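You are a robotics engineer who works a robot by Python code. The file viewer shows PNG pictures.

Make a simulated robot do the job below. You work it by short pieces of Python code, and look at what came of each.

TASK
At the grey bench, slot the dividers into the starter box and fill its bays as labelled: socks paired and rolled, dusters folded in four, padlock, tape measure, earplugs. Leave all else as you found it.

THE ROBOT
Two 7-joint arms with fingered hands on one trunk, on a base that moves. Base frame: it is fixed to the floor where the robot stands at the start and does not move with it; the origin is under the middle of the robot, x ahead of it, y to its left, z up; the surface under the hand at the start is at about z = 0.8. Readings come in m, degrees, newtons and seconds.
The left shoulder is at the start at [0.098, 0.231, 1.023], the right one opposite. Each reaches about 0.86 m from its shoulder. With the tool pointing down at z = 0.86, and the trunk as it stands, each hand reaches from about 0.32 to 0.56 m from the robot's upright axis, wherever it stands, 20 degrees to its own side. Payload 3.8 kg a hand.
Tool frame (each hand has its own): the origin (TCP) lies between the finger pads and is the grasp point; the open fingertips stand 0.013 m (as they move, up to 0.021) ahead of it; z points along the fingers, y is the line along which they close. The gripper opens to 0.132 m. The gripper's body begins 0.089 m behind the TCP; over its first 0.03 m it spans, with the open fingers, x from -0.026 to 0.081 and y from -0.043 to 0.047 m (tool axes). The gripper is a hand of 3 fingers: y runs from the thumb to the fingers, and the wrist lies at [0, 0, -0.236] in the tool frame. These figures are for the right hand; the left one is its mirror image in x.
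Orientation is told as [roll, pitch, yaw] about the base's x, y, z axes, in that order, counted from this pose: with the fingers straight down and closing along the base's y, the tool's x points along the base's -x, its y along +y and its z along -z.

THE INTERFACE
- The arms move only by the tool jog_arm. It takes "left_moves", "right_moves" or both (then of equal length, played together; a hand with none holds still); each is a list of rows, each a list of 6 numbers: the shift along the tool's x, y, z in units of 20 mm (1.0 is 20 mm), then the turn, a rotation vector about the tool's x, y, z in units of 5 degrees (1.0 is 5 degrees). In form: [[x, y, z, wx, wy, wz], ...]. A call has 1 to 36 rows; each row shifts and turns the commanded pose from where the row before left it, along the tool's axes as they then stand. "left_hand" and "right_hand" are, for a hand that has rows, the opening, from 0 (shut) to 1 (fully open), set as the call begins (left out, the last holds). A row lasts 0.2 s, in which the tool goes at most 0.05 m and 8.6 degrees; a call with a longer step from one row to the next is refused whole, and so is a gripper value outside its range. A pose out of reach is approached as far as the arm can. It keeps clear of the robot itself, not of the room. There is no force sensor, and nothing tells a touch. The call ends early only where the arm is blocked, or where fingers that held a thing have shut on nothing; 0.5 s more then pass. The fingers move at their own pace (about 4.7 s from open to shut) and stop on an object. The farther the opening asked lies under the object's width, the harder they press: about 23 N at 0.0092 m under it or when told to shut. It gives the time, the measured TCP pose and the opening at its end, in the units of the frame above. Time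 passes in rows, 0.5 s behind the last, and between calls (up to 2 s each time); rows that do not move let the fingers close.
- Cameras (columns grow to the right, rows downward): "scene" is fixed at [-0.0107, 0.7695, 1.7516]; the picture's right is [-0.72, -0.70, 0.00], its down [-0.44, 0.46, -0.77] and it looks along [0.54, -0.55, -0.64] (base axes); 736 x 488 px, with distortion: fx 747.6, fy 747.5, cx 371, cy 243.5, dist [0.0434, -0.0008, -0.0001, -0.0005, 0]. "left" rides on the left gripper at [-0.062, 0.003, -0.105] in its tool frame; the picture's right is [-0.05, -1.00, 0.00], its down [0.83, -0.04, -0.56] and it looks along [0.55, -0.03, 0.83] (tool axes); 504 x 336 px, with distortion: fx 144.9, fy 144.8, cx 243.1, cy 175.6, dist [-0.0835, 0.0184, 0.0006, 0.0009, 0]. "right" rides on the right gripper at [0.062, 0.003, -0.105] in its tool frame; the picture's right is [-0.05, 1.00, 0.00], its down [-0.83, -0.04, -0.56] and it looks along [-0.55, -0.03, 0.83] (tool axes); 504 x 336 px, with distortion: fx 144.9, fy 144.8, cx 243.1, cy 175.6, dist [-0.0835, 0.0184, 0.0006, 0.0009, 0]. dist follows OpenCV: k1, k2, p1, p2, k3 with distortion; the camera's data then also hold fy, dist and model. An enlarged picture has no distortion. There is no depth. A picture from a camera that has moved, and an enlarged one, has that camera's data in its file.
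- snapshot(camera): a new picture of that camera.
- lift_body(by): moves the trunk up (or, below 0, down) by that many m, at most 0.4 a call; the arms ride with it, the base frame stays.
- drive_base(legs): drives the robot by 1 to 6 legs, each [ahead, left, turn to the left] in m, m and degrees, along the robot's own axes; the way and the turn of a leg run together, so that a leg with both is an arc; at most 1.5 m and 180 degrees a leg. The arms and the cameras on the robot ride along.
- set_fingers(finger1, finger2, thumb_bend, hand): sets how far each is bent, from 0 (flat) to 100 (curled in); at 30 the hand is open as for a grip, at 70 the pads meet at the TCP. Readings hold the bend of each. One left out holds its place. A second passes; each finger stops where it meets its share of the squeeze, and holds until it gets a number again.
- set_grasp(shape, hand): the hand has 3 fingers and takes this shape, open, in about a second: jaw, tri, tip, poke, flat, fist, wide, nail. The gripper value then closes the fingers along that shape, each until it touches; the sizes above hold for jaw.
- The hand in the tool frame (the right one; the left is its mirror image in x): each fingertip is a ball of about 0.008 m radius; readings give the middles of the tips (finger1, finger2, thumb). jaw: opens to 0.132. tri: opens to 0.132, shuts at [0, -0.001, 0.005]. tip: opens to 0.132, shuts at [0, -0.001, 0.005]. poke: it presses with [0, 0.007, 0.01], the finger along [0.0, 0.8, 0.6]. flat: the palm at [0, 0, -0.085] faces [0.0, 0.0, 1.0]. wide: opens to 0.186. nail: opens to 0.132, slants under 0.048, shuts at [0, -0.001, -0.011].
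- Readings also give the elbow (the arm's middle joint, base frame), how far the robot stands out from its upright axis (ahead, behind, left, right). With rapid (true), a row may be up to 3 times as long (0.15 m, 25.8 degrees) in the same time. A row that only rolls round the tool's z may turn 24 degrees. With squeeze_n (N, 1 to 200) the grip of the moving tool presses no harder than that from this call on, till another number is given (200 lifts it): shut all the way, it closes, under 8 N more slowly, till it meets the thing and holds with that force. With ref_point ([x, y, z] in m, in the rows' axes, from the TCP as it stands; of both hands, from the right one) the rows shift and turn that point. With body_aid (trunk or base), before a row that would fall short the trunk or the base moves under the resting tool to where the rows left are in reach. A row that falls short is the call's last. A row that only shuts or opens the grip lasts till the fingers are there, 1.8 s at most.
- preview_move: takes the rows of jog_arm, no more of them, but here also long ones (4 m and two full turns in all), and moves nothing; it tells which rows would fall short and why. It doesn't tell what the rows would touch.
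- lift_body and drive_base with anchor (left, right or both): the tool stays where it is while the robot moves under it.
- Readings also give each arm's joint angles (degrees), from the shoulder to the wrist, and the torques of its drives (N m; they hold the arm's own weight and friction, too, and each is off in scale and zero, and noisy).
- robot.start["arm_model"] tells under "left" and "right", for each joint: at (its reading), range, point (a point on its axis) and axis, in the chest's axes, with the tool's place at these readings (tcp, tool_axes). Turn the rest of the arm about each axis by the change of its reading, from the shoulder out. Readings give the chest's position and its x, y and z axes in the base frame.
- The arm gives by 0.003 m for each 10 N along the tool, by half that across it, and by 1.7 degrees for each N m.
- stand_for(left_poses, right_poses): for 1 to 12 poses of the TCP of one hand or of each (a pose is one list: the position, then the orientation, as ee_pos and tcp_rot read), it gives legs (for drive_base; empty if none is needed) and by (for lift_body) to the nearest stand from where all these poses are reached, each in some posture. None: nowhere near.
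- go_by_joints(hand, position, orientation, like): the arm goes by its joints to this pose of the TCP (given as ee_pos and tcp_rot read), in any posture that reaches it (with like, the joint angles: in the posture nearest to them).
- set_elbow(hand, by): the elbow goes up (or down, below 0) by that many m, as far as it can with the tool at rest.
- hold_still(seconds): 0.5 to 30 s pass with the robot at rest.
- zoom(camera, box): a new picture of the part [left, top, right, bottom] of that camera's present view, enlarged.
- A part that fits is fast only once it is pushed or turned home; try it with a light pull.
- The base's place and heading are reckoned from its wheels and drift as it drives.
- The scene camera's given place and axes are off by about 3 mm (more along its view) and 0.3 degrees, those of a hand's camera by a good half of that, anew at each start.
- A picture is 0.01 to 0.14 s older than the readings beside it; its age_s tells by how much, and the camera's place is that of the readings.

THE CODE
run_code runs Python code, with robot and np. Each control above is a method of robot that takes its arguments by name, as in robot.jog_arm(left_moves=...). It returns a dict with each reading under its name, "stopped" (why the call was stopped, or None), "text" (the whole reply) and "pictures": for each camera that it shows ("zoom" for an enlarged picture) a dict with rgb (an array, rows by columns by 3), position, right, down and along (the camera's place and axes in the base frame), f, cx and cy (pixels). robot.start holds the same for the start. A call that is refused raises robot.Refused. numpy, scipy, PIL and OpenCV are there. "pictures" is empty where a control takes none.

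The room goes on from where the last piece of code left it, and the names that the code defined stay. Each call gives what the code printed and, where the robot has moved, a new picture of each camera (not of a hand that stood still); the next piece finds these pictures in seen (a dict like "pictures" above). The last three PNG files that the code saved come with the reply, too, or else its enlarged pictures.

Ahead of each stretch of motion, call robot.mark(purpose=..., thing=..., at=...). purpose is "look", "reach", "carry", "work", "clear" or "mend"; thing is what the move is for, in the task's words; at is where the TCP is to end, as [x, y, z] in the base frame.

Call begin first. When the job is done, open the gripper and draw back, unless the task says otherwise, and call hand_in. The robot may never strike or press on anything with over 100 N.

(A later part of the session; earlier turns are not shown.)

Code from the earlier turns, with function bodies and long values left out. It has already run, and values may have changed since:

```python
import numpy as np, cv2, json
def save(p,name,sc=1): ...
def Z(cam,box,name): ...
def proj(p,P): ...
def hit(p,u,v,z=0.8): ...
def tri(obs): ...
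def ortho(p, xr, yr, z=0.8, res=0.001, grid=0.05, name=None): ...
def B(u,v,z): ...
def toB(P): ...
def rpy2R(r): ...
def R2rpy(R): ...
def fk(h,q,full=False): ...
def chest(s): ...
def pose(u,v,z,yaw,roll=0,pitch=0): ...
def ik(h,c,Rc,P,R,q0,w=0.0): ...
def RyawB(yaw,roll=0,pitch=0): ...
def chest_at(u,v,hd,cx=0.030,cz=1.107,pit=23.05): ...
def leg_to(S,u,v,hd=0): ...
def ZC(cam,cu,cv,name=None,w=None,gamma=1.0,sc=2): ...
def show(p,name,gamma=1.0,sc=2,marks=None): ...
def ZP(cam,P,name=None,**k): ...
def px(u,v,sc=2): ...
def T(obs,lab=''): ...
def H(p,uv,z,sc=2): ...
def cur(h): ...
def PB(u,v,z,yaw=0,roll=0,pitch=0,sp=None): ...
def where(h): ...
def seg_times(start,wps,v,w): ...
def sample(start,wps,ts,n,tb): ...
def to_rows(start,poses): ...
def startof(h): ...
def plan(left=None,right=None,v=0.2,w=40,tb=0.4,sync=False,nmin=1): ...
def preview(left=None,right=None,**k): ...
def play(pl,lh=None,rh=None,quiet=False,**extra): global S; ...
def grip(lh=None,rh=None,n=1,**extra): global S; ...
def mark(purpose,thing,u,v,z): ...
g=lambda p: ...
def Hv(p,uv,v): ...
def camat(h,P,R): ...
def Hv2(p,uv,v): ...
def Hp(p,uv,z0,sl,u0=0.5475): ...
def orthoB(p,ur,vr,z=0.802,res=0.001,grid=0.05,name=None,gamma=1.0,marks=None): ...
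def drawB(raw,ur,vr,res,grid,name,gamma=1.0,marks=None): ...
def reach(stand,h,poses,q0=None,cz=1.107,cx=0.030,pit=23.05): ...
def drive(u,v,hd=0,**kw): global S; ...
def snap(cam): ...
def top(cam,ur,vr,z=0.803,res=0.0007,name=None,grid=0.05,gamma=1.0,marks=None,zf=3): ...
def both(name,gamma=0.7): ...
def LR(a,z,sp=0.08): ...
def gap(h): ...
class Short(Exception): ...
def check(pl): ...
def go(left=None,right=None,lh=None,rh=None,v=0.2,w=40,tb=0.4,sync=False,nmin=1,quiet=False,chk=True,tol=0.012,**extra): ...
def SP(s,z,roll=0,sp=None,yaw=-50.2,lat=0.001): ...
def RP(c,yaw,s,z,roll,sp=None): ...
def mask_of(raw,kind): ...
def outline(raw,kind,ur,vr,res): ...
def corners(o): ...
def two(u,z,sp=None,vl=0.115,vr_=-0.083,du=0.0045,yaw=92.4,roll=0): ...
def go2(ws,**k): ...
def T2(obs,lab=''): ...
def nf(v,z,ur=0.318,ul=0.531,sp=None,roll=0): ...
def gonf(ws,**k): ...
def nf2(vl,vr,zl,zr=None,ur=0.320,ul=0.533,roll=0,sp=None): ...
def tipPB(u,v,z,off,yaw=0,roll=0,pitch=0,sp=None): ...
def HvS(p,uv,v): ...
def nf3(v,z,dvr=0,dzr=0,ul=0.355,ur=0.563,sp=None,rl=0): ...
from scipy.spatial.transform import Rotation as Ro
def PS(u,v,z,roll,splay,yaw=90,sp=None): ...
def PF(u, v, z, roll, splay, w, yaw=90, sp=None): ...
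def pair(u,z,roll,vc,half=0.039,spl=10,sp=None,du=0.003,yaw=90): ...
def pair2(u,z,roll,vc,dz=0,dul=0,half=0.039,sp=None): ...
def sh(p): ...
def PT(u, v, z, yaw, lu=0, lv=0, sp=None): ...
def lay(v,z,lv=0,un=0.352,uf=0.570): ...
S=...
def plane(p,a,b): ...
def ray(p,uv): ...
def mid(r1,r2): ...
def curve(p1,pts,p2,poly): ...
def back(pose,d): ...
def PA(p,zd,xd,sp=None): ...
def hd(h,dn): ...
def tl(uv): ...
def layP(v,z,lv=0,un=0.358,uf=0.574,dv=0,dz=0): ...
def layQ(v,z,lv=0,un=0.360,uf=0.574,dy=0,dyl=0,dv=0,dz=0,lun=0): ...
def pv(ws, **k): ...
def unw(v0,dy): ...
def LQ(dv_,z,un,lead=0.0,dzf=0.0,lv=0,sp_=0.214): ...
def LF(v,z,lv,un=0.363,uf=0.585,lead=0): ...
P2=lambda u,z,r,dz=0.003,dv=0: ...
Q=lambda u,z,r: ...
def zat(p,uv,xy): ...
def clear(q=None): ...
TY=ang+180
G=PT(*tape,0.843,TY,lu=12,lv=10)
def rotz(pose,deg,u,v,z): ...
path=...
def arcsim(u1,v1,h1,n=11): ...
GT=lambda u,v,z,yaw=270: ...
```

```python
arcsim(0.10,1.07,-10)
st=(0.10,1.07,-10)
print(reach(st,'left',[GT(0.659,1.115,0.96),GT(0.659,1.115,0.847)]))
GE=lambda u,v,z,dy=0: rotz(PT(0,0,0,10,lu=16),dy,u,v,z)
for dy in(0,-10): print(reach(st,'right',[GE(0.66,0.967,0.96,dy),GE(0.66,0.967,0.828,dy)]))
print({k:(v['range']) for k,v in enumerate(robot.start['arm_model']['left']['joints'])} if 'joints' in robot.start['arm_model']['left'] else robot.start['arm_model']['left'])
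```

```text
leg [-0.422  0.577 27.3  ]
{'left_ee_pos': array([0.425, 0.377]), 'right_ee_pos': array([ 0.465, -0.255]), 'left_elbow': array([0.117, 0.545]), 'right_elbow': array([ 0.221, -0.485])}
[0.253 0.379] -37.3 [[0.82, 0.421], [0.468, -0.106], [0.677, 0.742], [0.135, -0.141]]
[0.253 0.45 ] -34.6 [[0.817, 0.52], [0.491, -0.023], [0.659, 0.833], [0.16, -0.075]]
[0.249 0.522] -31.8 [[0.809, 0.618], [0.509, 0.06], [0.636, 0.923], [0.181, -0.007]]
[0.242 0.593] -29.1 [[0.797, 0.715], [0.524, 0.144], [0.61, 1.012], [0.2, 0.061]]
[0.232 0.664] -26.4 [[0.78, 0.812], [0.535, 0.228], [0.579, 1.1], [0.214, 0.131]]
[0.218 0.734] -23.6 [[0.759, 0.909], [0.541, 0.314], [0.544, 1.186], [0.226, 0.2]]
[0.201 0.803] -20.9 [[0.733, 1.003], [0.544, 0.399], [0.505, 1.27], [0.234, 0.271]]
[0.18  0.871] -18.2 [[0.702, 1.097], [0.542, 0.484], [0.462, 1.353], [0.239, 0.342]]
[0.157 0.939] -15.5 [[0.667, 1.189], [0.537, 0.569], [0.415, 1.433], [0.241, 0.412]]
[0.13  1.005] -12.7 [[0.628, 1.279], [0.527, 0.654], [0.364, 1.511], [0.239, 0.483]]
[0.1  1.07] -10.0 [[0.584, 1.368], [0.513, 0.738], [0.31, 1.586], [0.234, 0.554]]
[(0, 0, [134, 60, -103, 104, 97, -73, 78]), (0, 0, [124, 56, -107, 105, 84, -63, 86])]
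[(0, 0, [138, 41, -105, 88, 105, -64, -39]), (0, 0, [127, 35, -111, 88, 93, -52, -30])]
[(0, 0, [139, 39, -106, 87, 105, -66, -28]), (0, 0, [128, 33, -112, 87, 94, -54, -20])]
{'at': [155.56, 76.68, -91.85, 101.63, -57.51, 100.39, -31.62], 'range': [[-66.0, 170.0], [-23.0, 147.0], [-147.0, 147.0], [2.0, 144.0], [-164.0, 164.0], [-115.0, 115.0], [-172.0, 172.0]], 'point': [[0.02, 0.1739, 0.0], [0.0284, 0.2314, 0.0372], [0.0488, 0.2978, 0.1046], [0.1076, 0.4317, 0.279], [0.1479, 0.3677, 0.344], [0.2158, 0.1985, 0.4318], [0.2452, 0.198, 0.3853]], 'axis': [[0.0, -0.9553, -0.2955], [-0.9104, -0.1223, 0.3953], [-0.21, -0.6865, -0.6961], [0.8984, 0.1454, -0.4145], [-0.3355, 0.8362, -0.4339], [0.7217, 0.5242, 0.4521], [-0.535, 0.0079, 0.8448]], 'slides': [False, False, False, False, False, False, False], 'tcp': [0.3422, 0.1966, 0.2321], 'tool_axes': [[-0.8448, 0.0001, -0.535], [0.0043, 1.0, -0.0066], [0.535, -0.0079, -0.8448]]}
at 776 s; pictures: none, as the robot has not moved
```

```python
mark('carry','tape measure and earplugs',0.584,1.368,0.975)
drive(0.10,1.07,-10)
print(where('left'),where('right'),S['left_gripper_width'],S['right_gripper_width'])
_=top('left',(0.50,0.80),(0.85,1.30),z=0.865,name='bayL.png',gamma=0.7)
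_=top('right',(0.50,0.80),(0.85,1.30),z=0.865,name='bayR.png',gamma=0.7)
_=top('scene',(0.50,1.0),(0.62,1.30),z=0.865,name='bayS.png',gamma=0.7)
```

```text
base [0.1015 1.0804] -10.6 None t 781.8
[   0.5868    1.3722    0.9755   15.4       2.1    -104.    ] [  0.5124   0.7434   0.97    -2.8    -15.6      0.2   ] 0.0297 0.0475
at 782 s; pictures: scene, right, left, bayL.png, bayR.png, bayS.png
```

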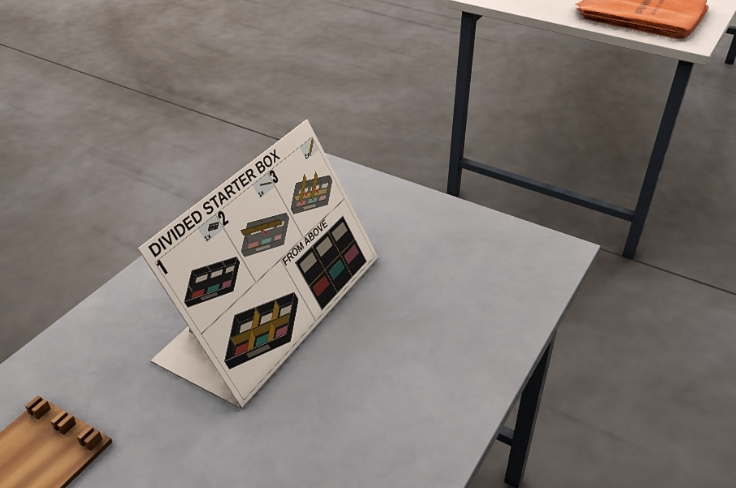

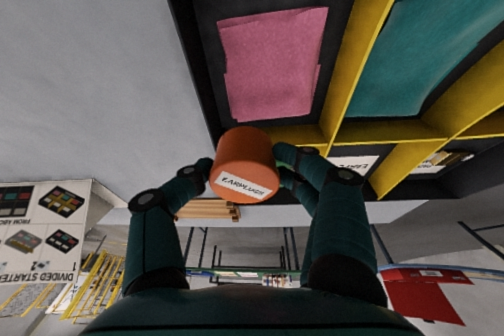

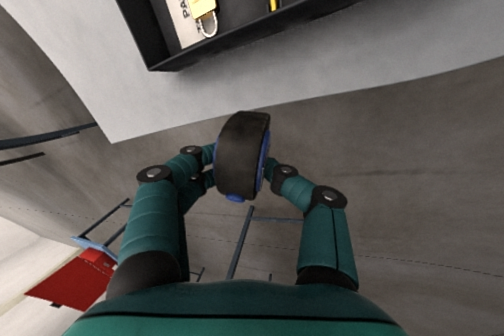

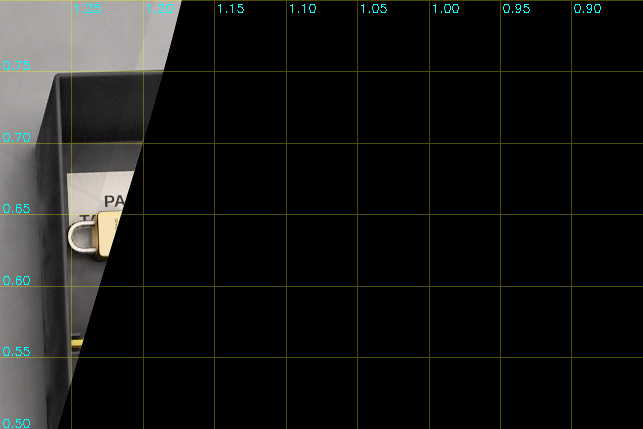

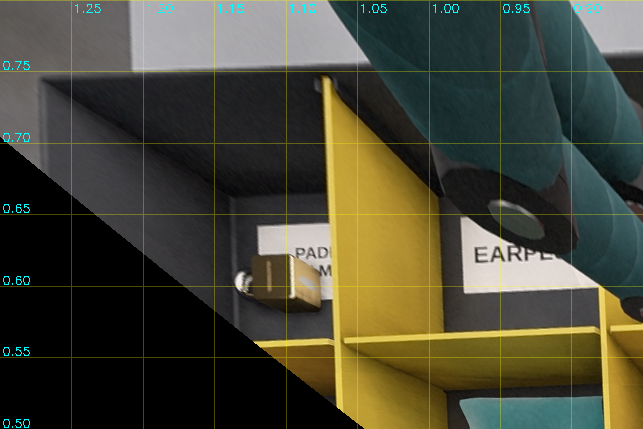

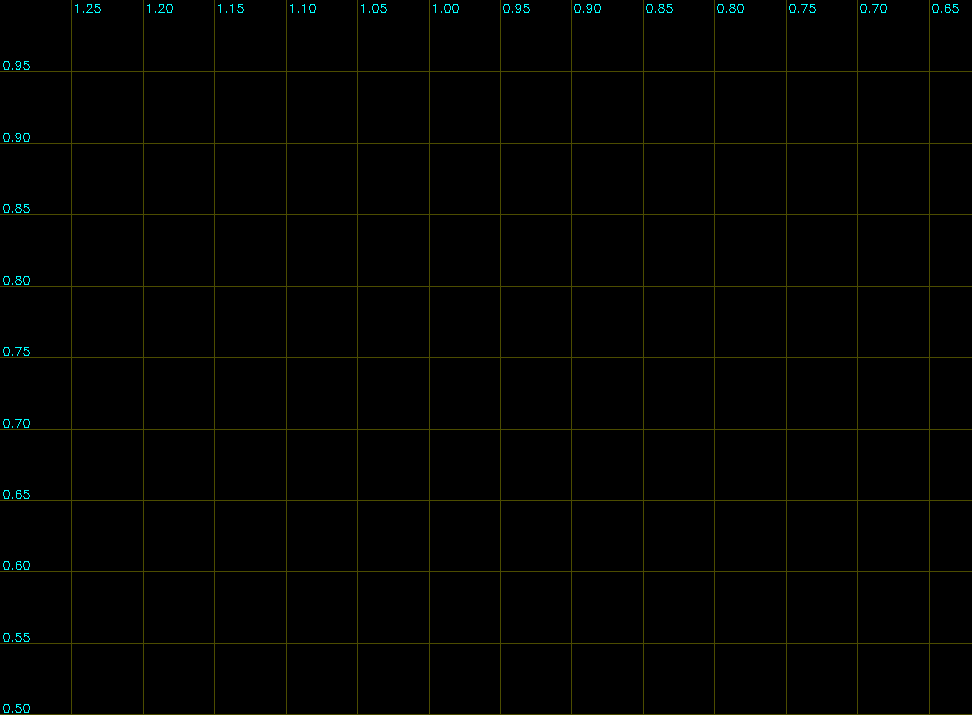

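```python
mark('carry','tape measure',0.655,1.125,0.847)
go(left=[GT(0.655,1.125,0.945,272)],v=0.2)
_=top('left',(0.50,0.80),(0.98,1.30),z=0.865,name='bayL.png',gamma=0.7,res=0.0005)
_=top('left',(0.50,0.80),(0.98,1.30),z=0.815,name='bayL2.png',gamma=0.7,res=0.0005)
_=ZP('right',B(0.655,1.125,0.92),'tapeR.png',w=130,gamma=0.7)
```

```text
left [  0.655    1.1244   0.9443  15.4      2.3    -88.6   ] err mm [ 0.  -0.6 -0.7] deg [-0.   0.   0.1] grip 0.0297 t 783.9
at 784 s; pictures: scene, left, bayL.png, bayL2.png, tapeR.png
```

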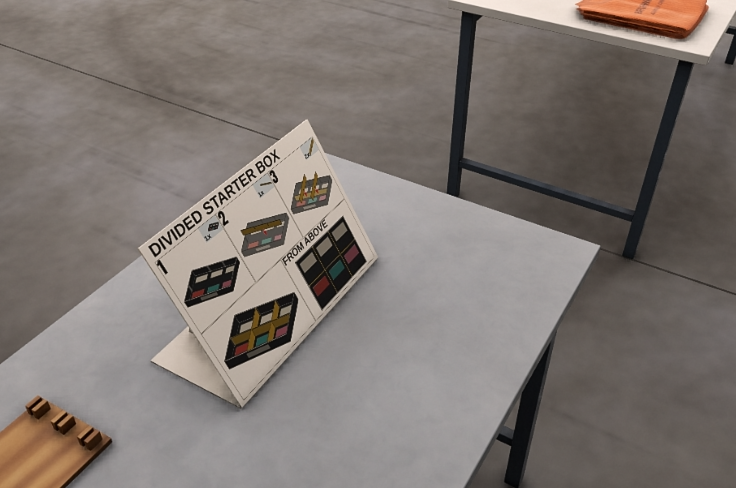

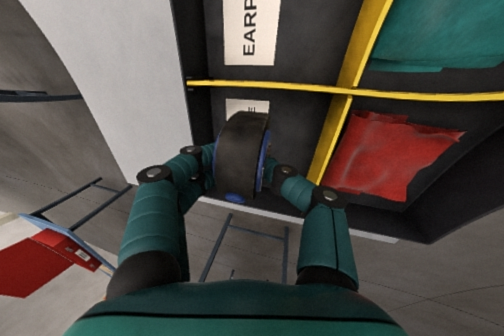

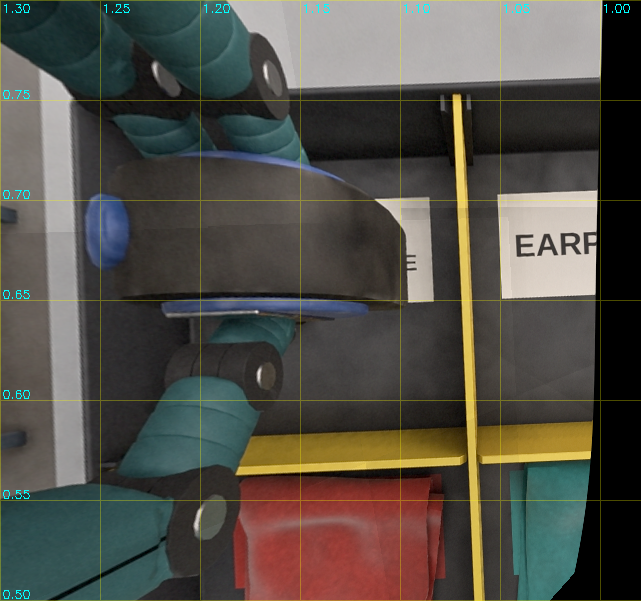

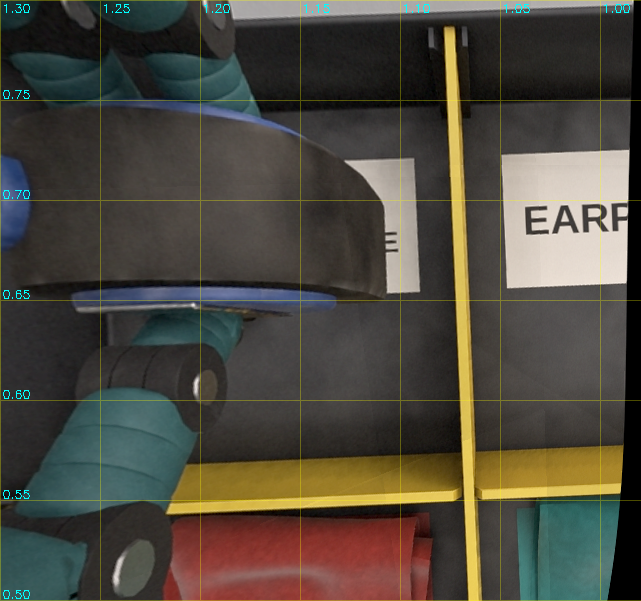

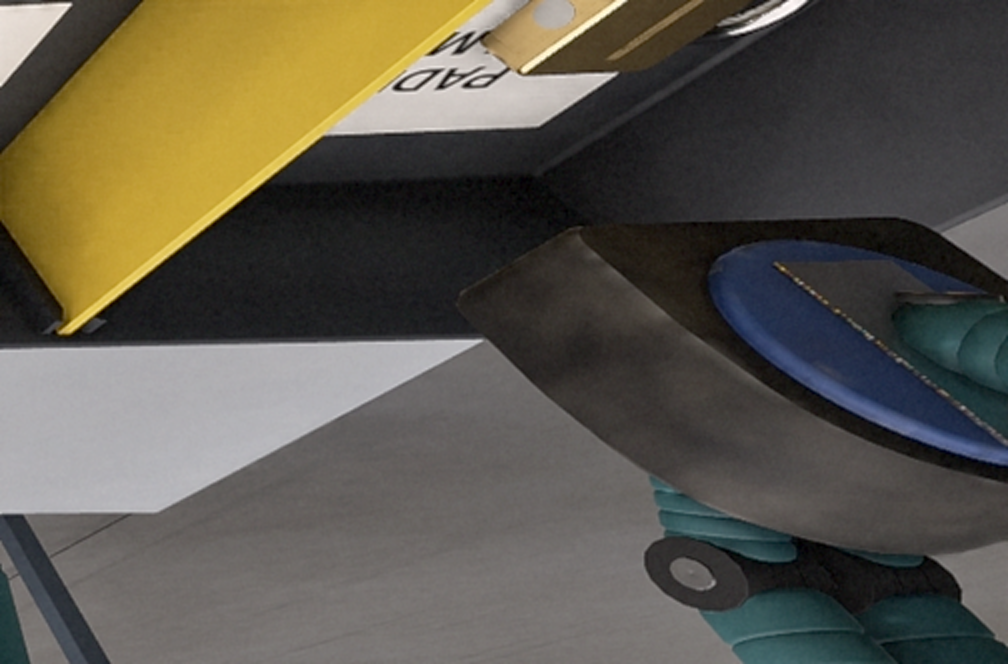

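```python
qR=ZP('right',B(0.655,1.125,0.92),'tapeR.png',w=130,gamma=0.7)
qL=ZP('left',B(0.66,1.10,0.915),'tapeL.png',w=130,gamma=0.7)
_=top('right',(0.55,0.78),(1.03,1.30),z=0.82,name='bayR.png',gamma=0.7,res=0.0004,grid=0.02)
for uv in((460,298),(582,228),(900,218)): print([np.round(H(qR,uv,z),4) for z in(0.898,0.901,0.904)])
```

```text
[array([0.6721, 1.1023, 0.898 ]), array([0.6673, 1.0955, 0.901 ]), array([0.6625, 1.0887, 0.904 ])]
[array([0.6412, 1.1009, 0.898 ]), array([0.637 , 1.0942, 0.901 ]), array([0.6329, 1.0874, 0.904 ])]
[array([0.6384, 1.1655, 0.898 ]), array([0.6342, 1.1576, 0.901 ]), array([0.6301, 1.1496, 0.904 ])]
at 784 s; pictures: tapeR.png, tapeL.png, bayR.png
```

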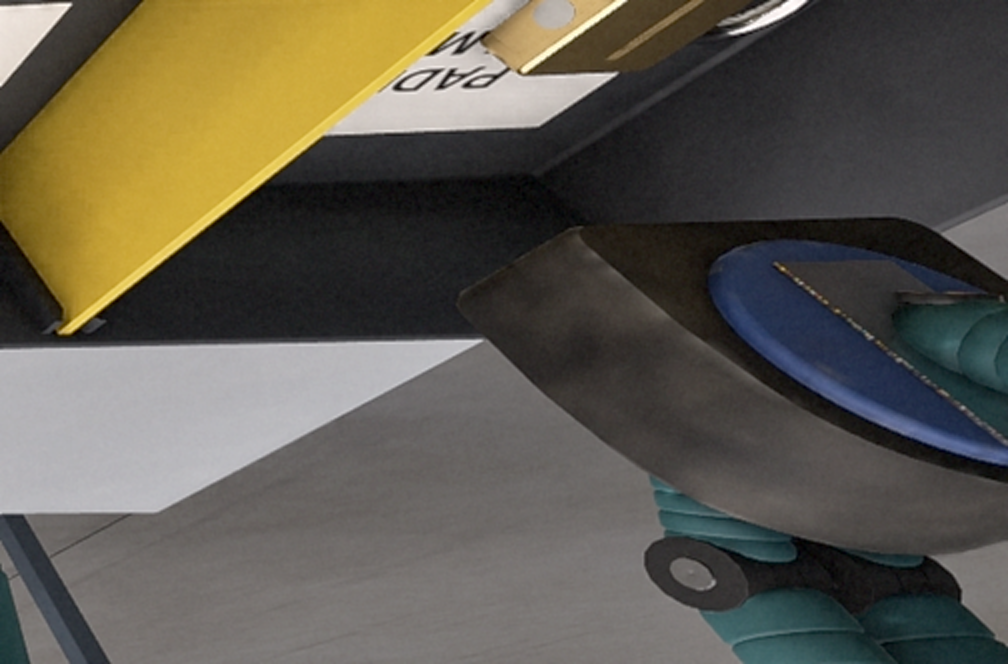

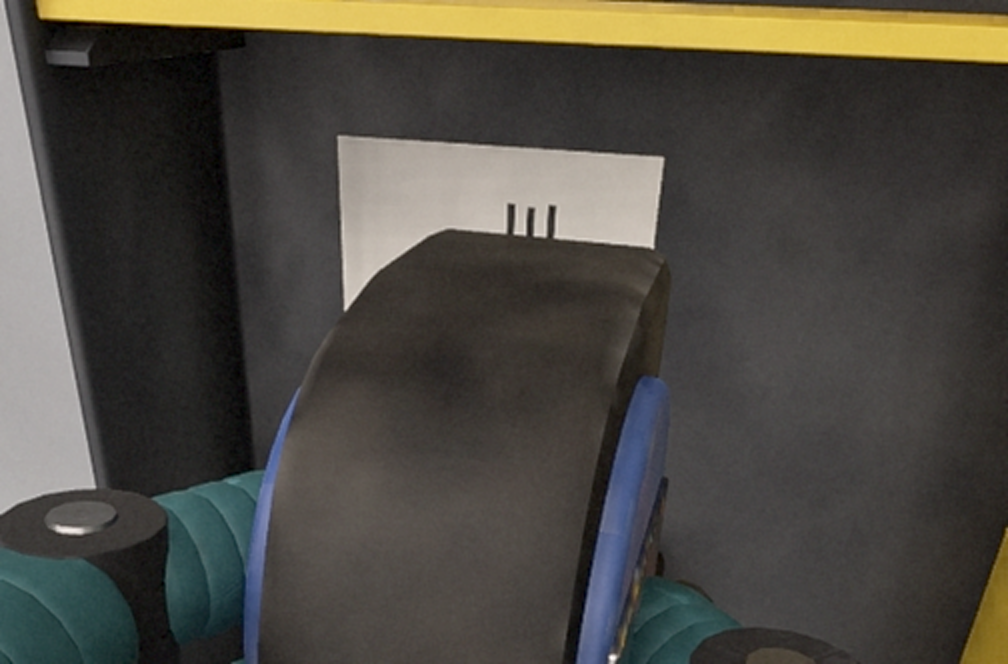

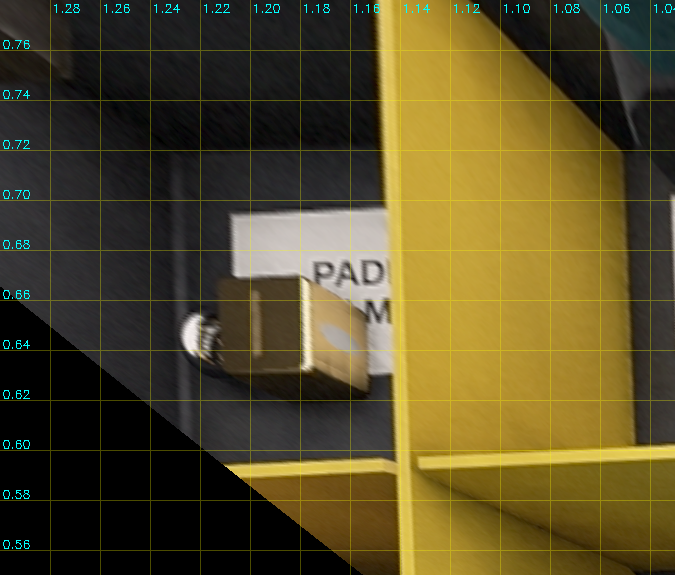

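```python
go(left=[GT(0.655,1.122,0.87,272),(*GT(0.655,1.122,0.8468,272)[:2],0.05)],v=0.13)
_=ZP('right',B(0.655,1.125,0.85),'tapeR.png',w=130,gamma=0.7)
_=ZP('left',B(0.66,1.11,0.83),'tapeL.png',w=220,gamma=0.7)
print(S['left_joint torques'])
```

```text
left [  0.656    1.1213   0.8489  15.6      2.3    -88.7   ] err mm [ 1.  -0.7  2.1] deg [-0.  -0.2  0. ] grip 0.03 t 785.6
[11.94, 1.05, 6.02, -0.59, 0.12, 0.4, 0.23]
at 786 s; pictures: scene, left, tapeR.png, tapeL.png
```

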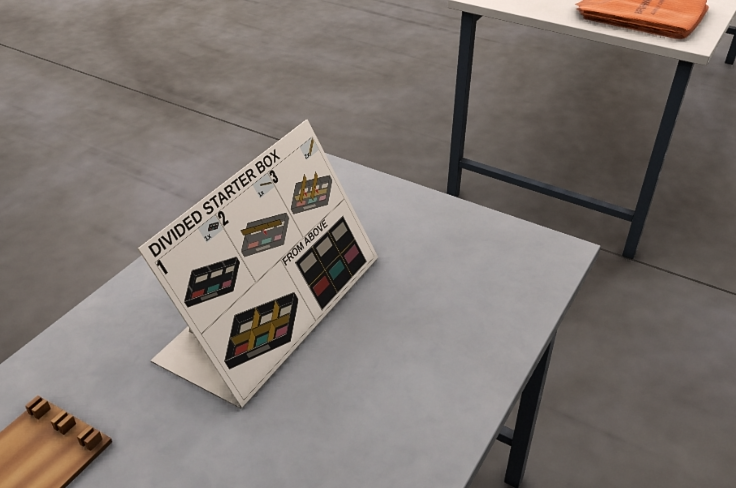

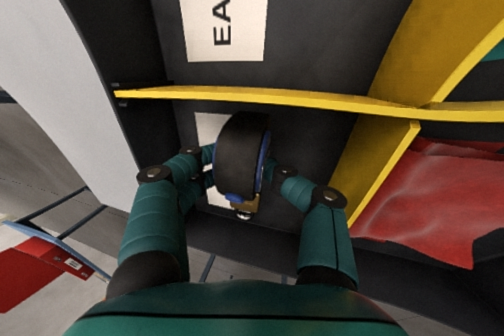

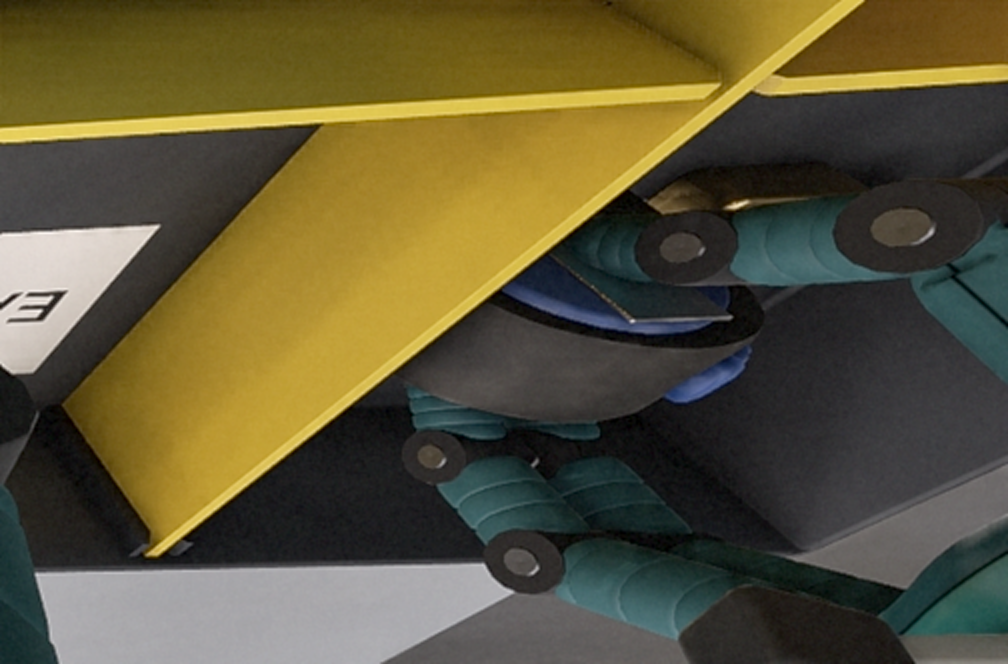

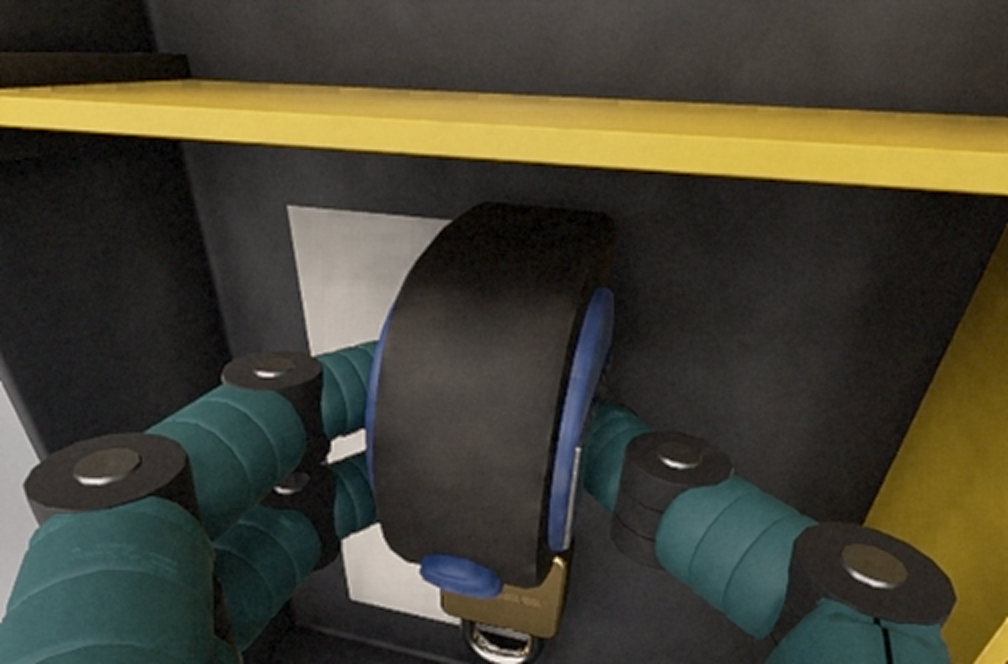

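```python
Lrest=PT(0.47,1.30,1.0,195,lu=12)
print(reach((0.1015,1.0804,-10.6),'left',[GT(0.655,1.122,0.935,272),PT(0.58,1.25,0.98,240,lu=14),Lrest]))
mark('clear','tape measure',0.47,1.30,1.0)
grip(lh=0.43)
go(left=[GT(0.655,1.122,0.925,272)],v=0.15,tb=0.2)
_=ZP('right',B(0.655,1.125,0.85),'tapeR.png',w=130,gamma=0.7)
```

```text
[(0, 0, [133, 60, -104, 106, 94, -71, 84]), (0, 0, [138, 90, -102, 129, 97, -77, 46]), (17, 2, [168, 106, -124, 142, 106, -86, -2])]
left [  0.6555   1.1218   0.846   15.5      2.3    -88.7   ] grip 0.0564 [53.0, 53.0, 53.0] None
left [  0.6559   1.1218   0.9246  15.4      2.3    -88.7   ] err mm [ 0.9 -0.2 -0.4] deg [-0.  0.  0.] grip 0.0567 t 788.3
at 788 s; pictures: scene, left, tapeR.png
```

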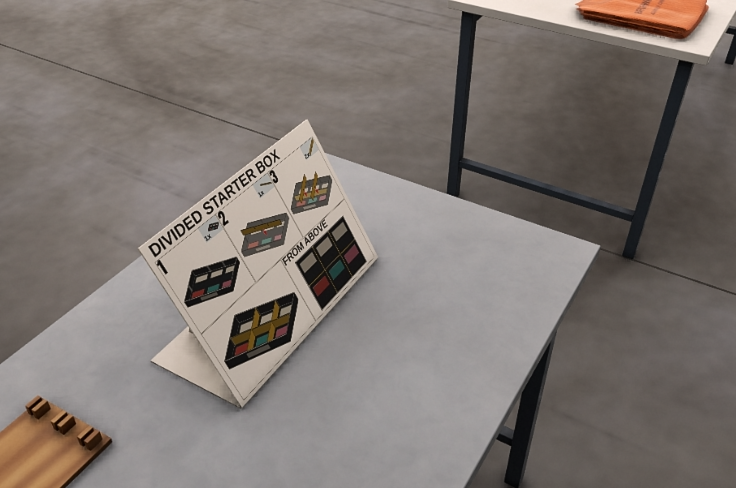

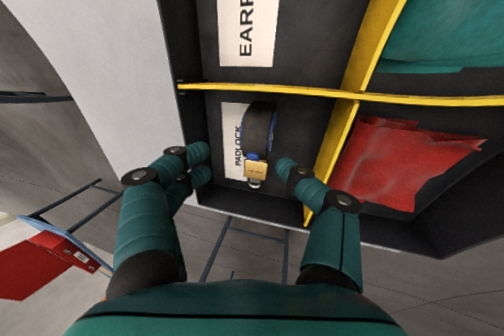

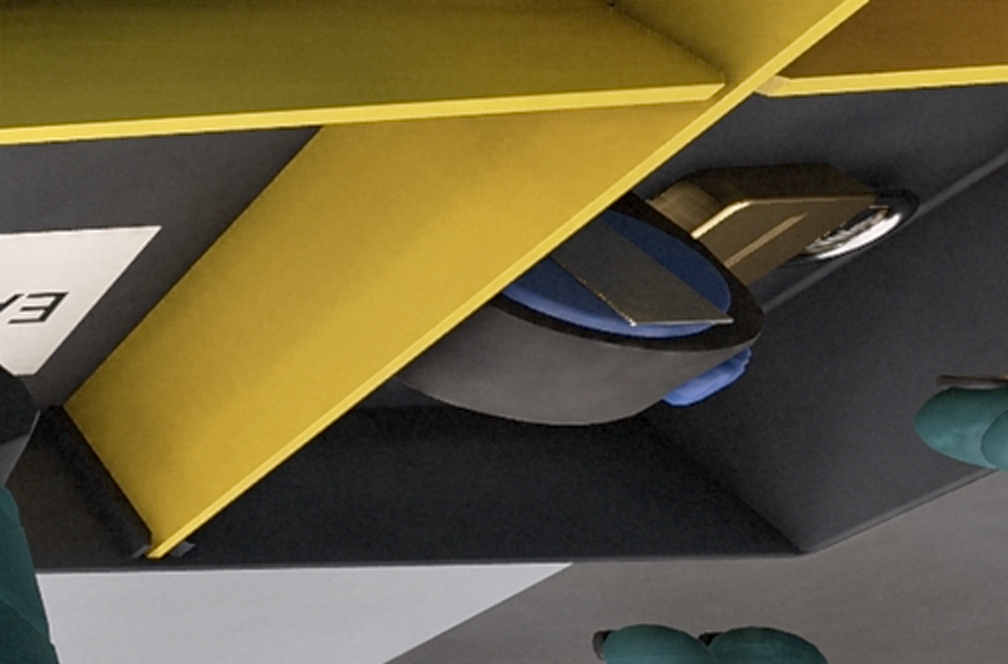

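```python
Lrest=PT(0.56,1.36,1.0,205,lu=14)
r=reach((0.1015,1.0804,-10.6),'left',[PT(0.60,1.25,0.97,240,lu=14),Lrest]); print(r)
assert all(x[0]<2 for x in r)
mark('carry','earplugs',0.664,0.976,0.828)
go(left=[PT(0.605,1.25,0.97,240,lu=14),Lrest],right=[GE(0.59,0.86,0.955,-9),GE(0.664,0.976,0.925,-8)],sync=True,v=0.2)
_=top('right',(0.50,0.80),(0.82,1.14),z=0.865,name='bayR.png',gamma=0.7,res=0.0005)
_=ZP('left',B(0.664,0.976,0.90),'tubL.png',w=130,gamma=0.7)
```

```text
[(0, 0, [137, 88, -105, 126, 96, -74, 44]), (0, 0, [140, 112, -102, 131, 98, -84, -8])]
left [   0.5605    1.3599    0.9997    5.9      12.6    -154.6   ] err mm [ 0.5 -0.1 -0.3] deg [ 0.1  0.1 -0.2] grip 0.0567 t 791.0
right [  0.664    0.976    0.9251  -2.8    -15.8      2.3   ] err mm [ 0.  -0.   0.1] deg [ 0.1 -0.  -0.1] grip 0.0475 t 791.0
at 791 s; pictures: scene, right, left, bayR.png, tubL.png
```

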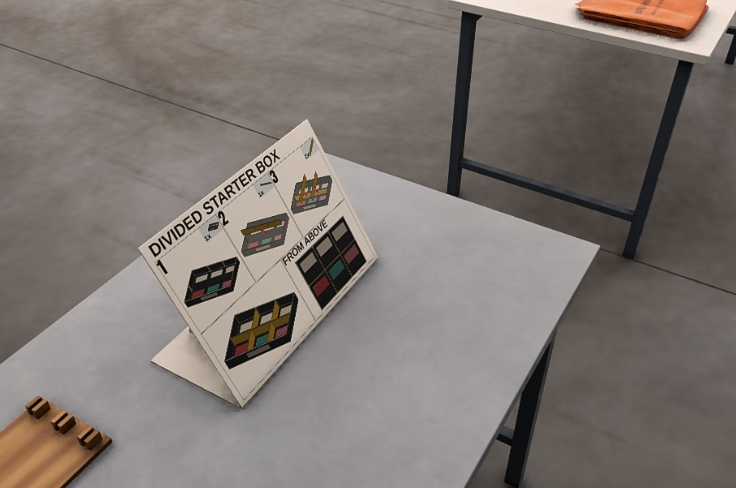

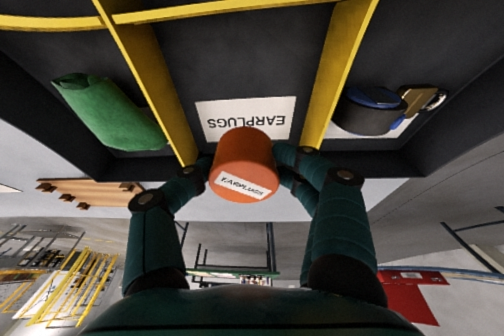

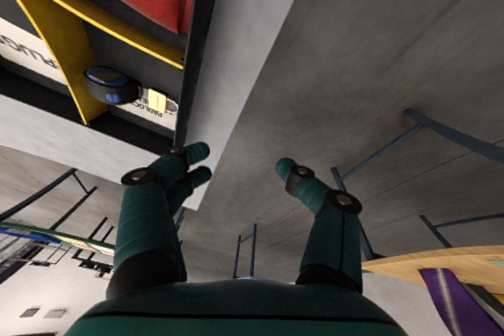

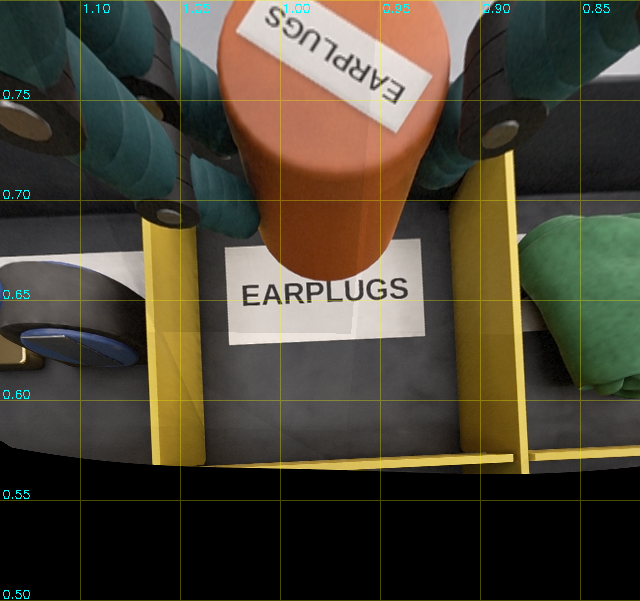

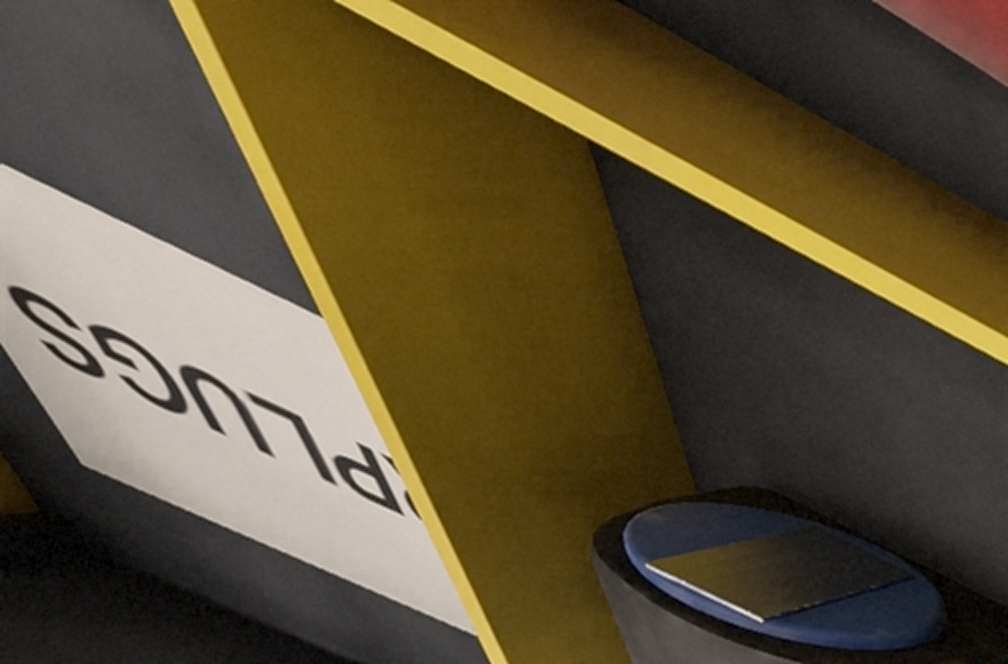

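```python
go(right=[GE(0.664,0.975,0.85,-8),(*GE(0.664,0.975,0.828,-8)[:2],0.05)],v=0.14)
_=ZP('right',B(0.664,0.975,0.825),'tubR.png',w=200,gamma=0.7)
print(S['right_joint torques'])
```

```text
right [  0.6635   0.9751   0.8304  -2.7    -15.9      2.2   ] err mm [-0.5  0.1  2.4] deg [ 0.2 -0.1 -0.2] grip 0.0475 t 792.5
[15.58, 3.85, 4.24, -1.23, -0.26, 0.28, -0.01]
at 793 s; pictures: scene, right, tubR.png
```

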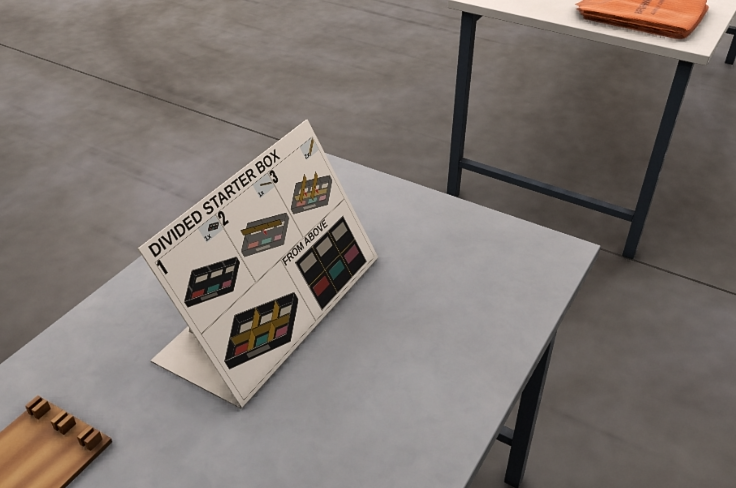

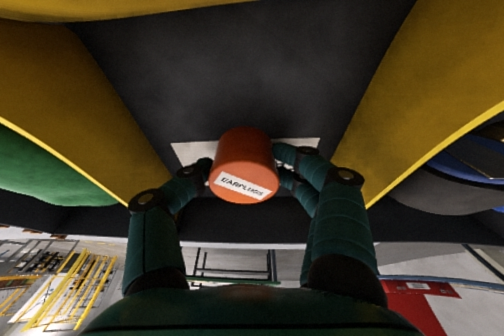

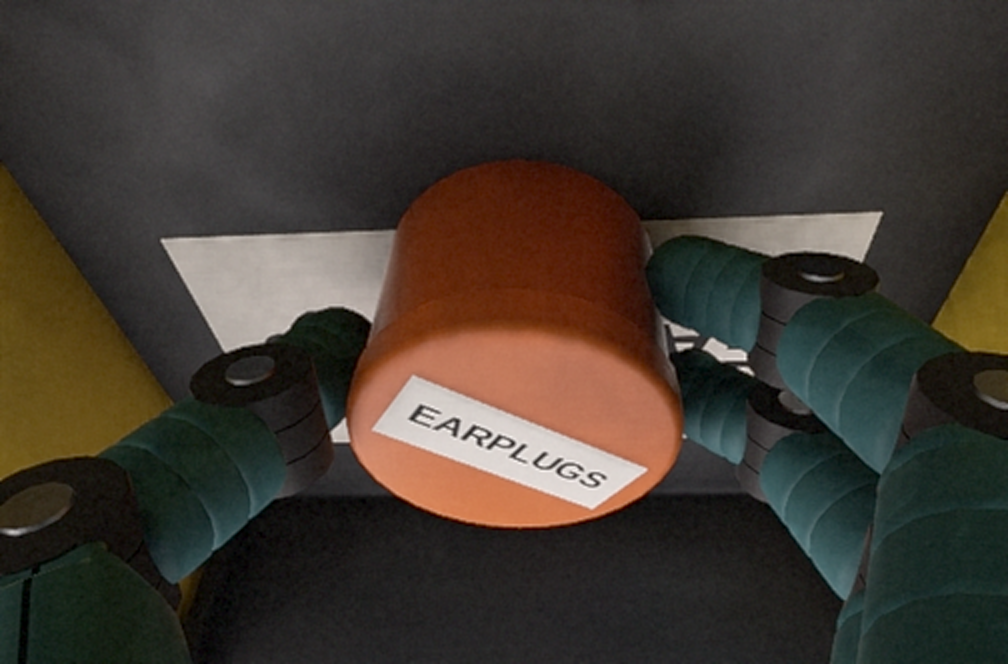

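```python
for c in (PT(0.47,0.90,1.02,0,lu=4),PT(0.49,0.88,1.02,0,lu=4),PT(0.47,0.90,1.04,0,lu=8),PT(0.45,0.85,1.04,10,lu=8)):
    print(reach((0.1015,1.0804,-10.6),'right',[GE(0.664,0.975,0.92,-8),c]))
```

```text
[(0, 0, [134, 38, -107, 87, 101, -62, -28]), (0, 0, [149, 67, -102, 122, 118, -75, -23])]
[(0, 0, [134, 38, -107, 87, 101, -62, -28]), (0, 0, [147, 68, -103, 118, 117, -76, -28])]
[(0, 0, [134, 38, -107, 87, 101, -62, -28]), (0, 0, [151, 69, -101, 124, 117, -75, -22])]
[(0, 0, [134, 38, -107, 87, 101, -62, -28]), (0, 0, [150, 79, -100, 129, 116, -79, -36])]
at 793 s; pictures: none, as the robot has not moved
```

```python
mark('clear','earplugs',0.47,0.91,1.03)
grip(rh=0.58)
go(right=[GE(0.664,0.975,0.875,-8),GE(0.65,0.972,0.93,-8),PT(0.47,0.91,1.03,0,lu=5)],v=0.18)
_=top('right',(0.33,0.80),(0.64,1.30),z=0.815,name='fin1.png',gamma=0.7,res=0.0006)
_=top('left',(0.33,0.80),(0.64,1.30),z=0.815,name='fin2.png',gamma=0.7,res=0.0006)
```

```text
right [  0.6638   0.9752   0.8282  -2.7    -15.8      2.3   ] grip 0.0761 [47.0, 47.0, 47.0] None
right [ 0.4699  0.9105  1.0302 -0.1    -5.2     0.2   ] err mm [-0.1  0.5  0.2] deg [-0.1 -0.2  0.2] grip 0.0764 t 796.3
at 796 s; pictures: scene, right, fin1.png, fin2.png
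```

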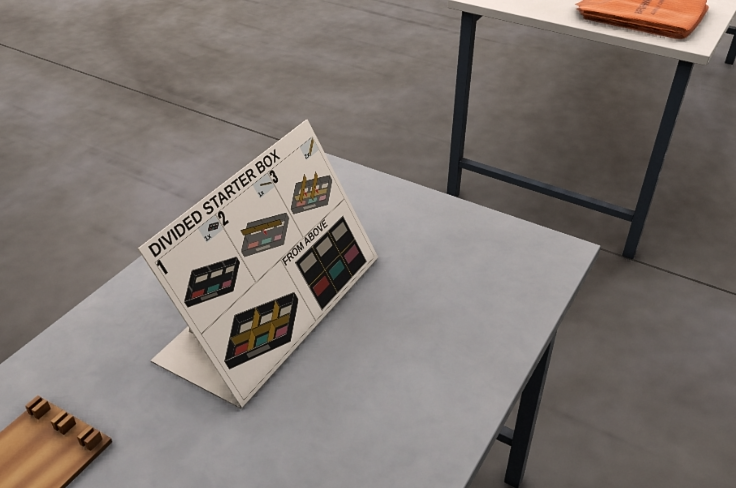

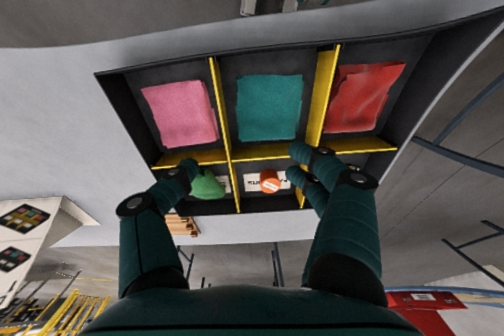

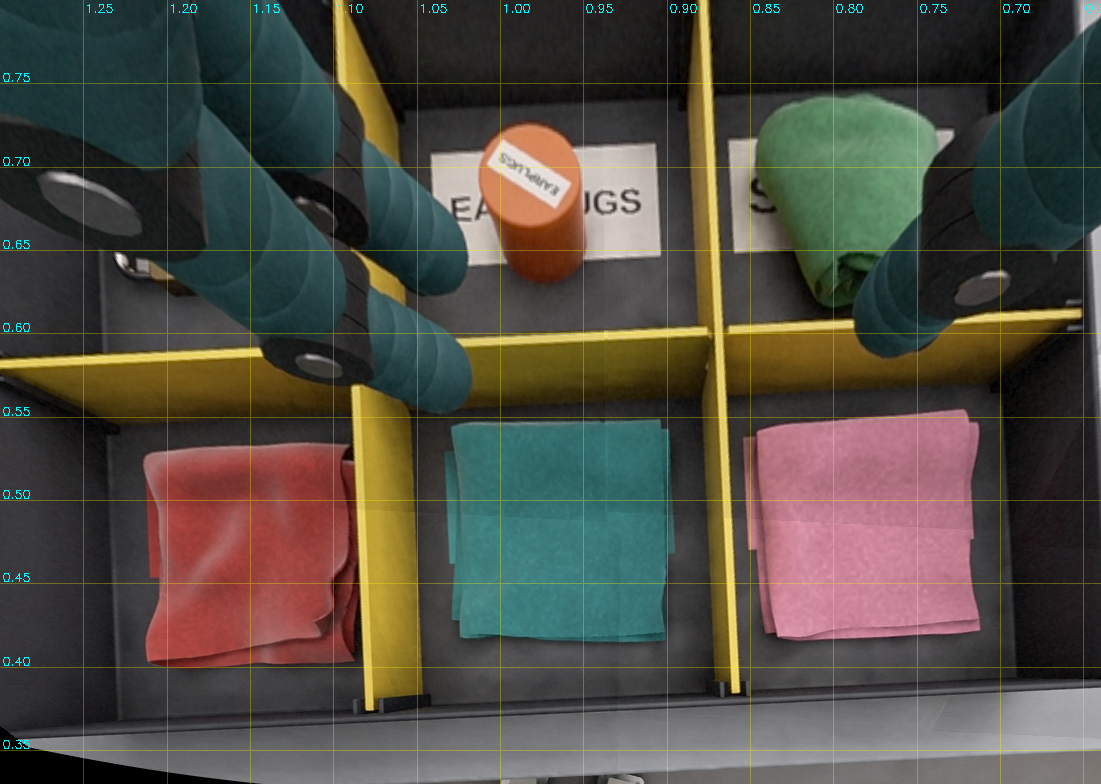

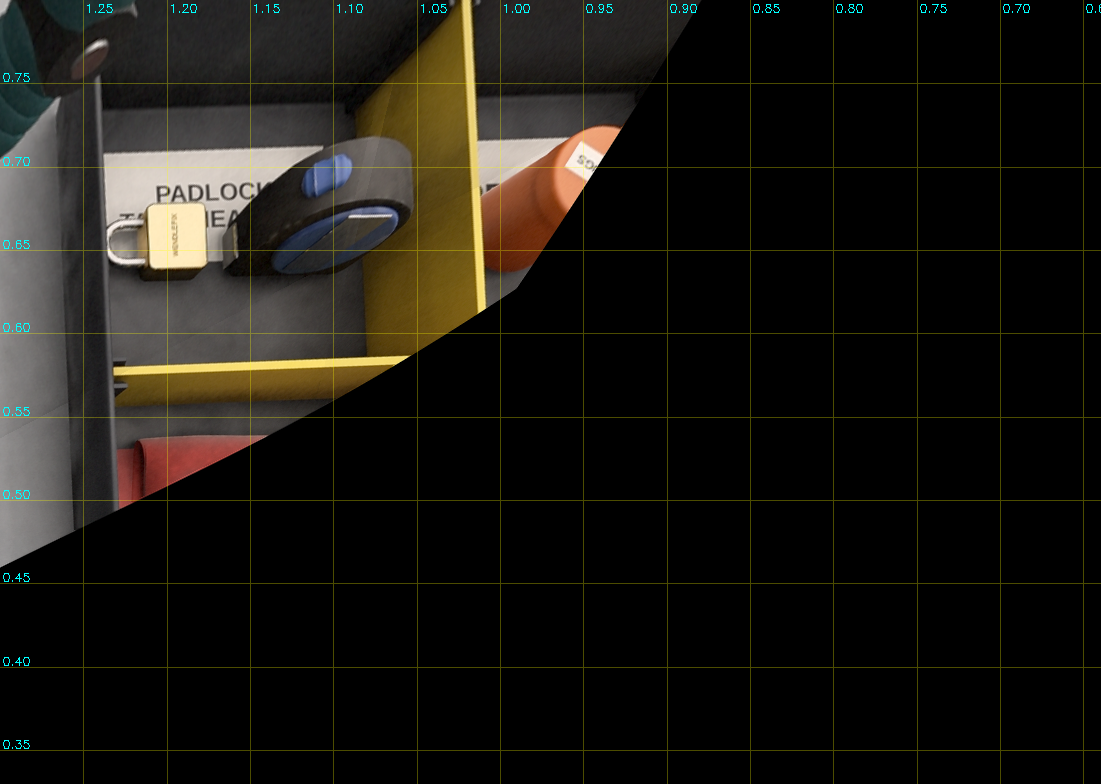

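```python
_=ZP('right',B(0.66,0.79,0.83),'c1.png',w=90,gamma=0.7)
_=ZP('right',B(0.47,1.15,0.82),'c2.png',w=150,gamma=0.7)
_=ZP('right',B(0.50,0.90,0.84),'c3.png',w=300,gamma=0.7)
print(where('left'),where('right'),S['left_gripper_width'],S['right_gripper_width'])
```

```text
[   0.5605    1.3597    0.9995    5.9      12.6    -154.5   ] [ 0.4699  0.9105  1.0302 -0.1    -5.2     0.2   ] 0.0567 0.0764
at 796 s; pictures: c1.png, c2.png, c3.png
```

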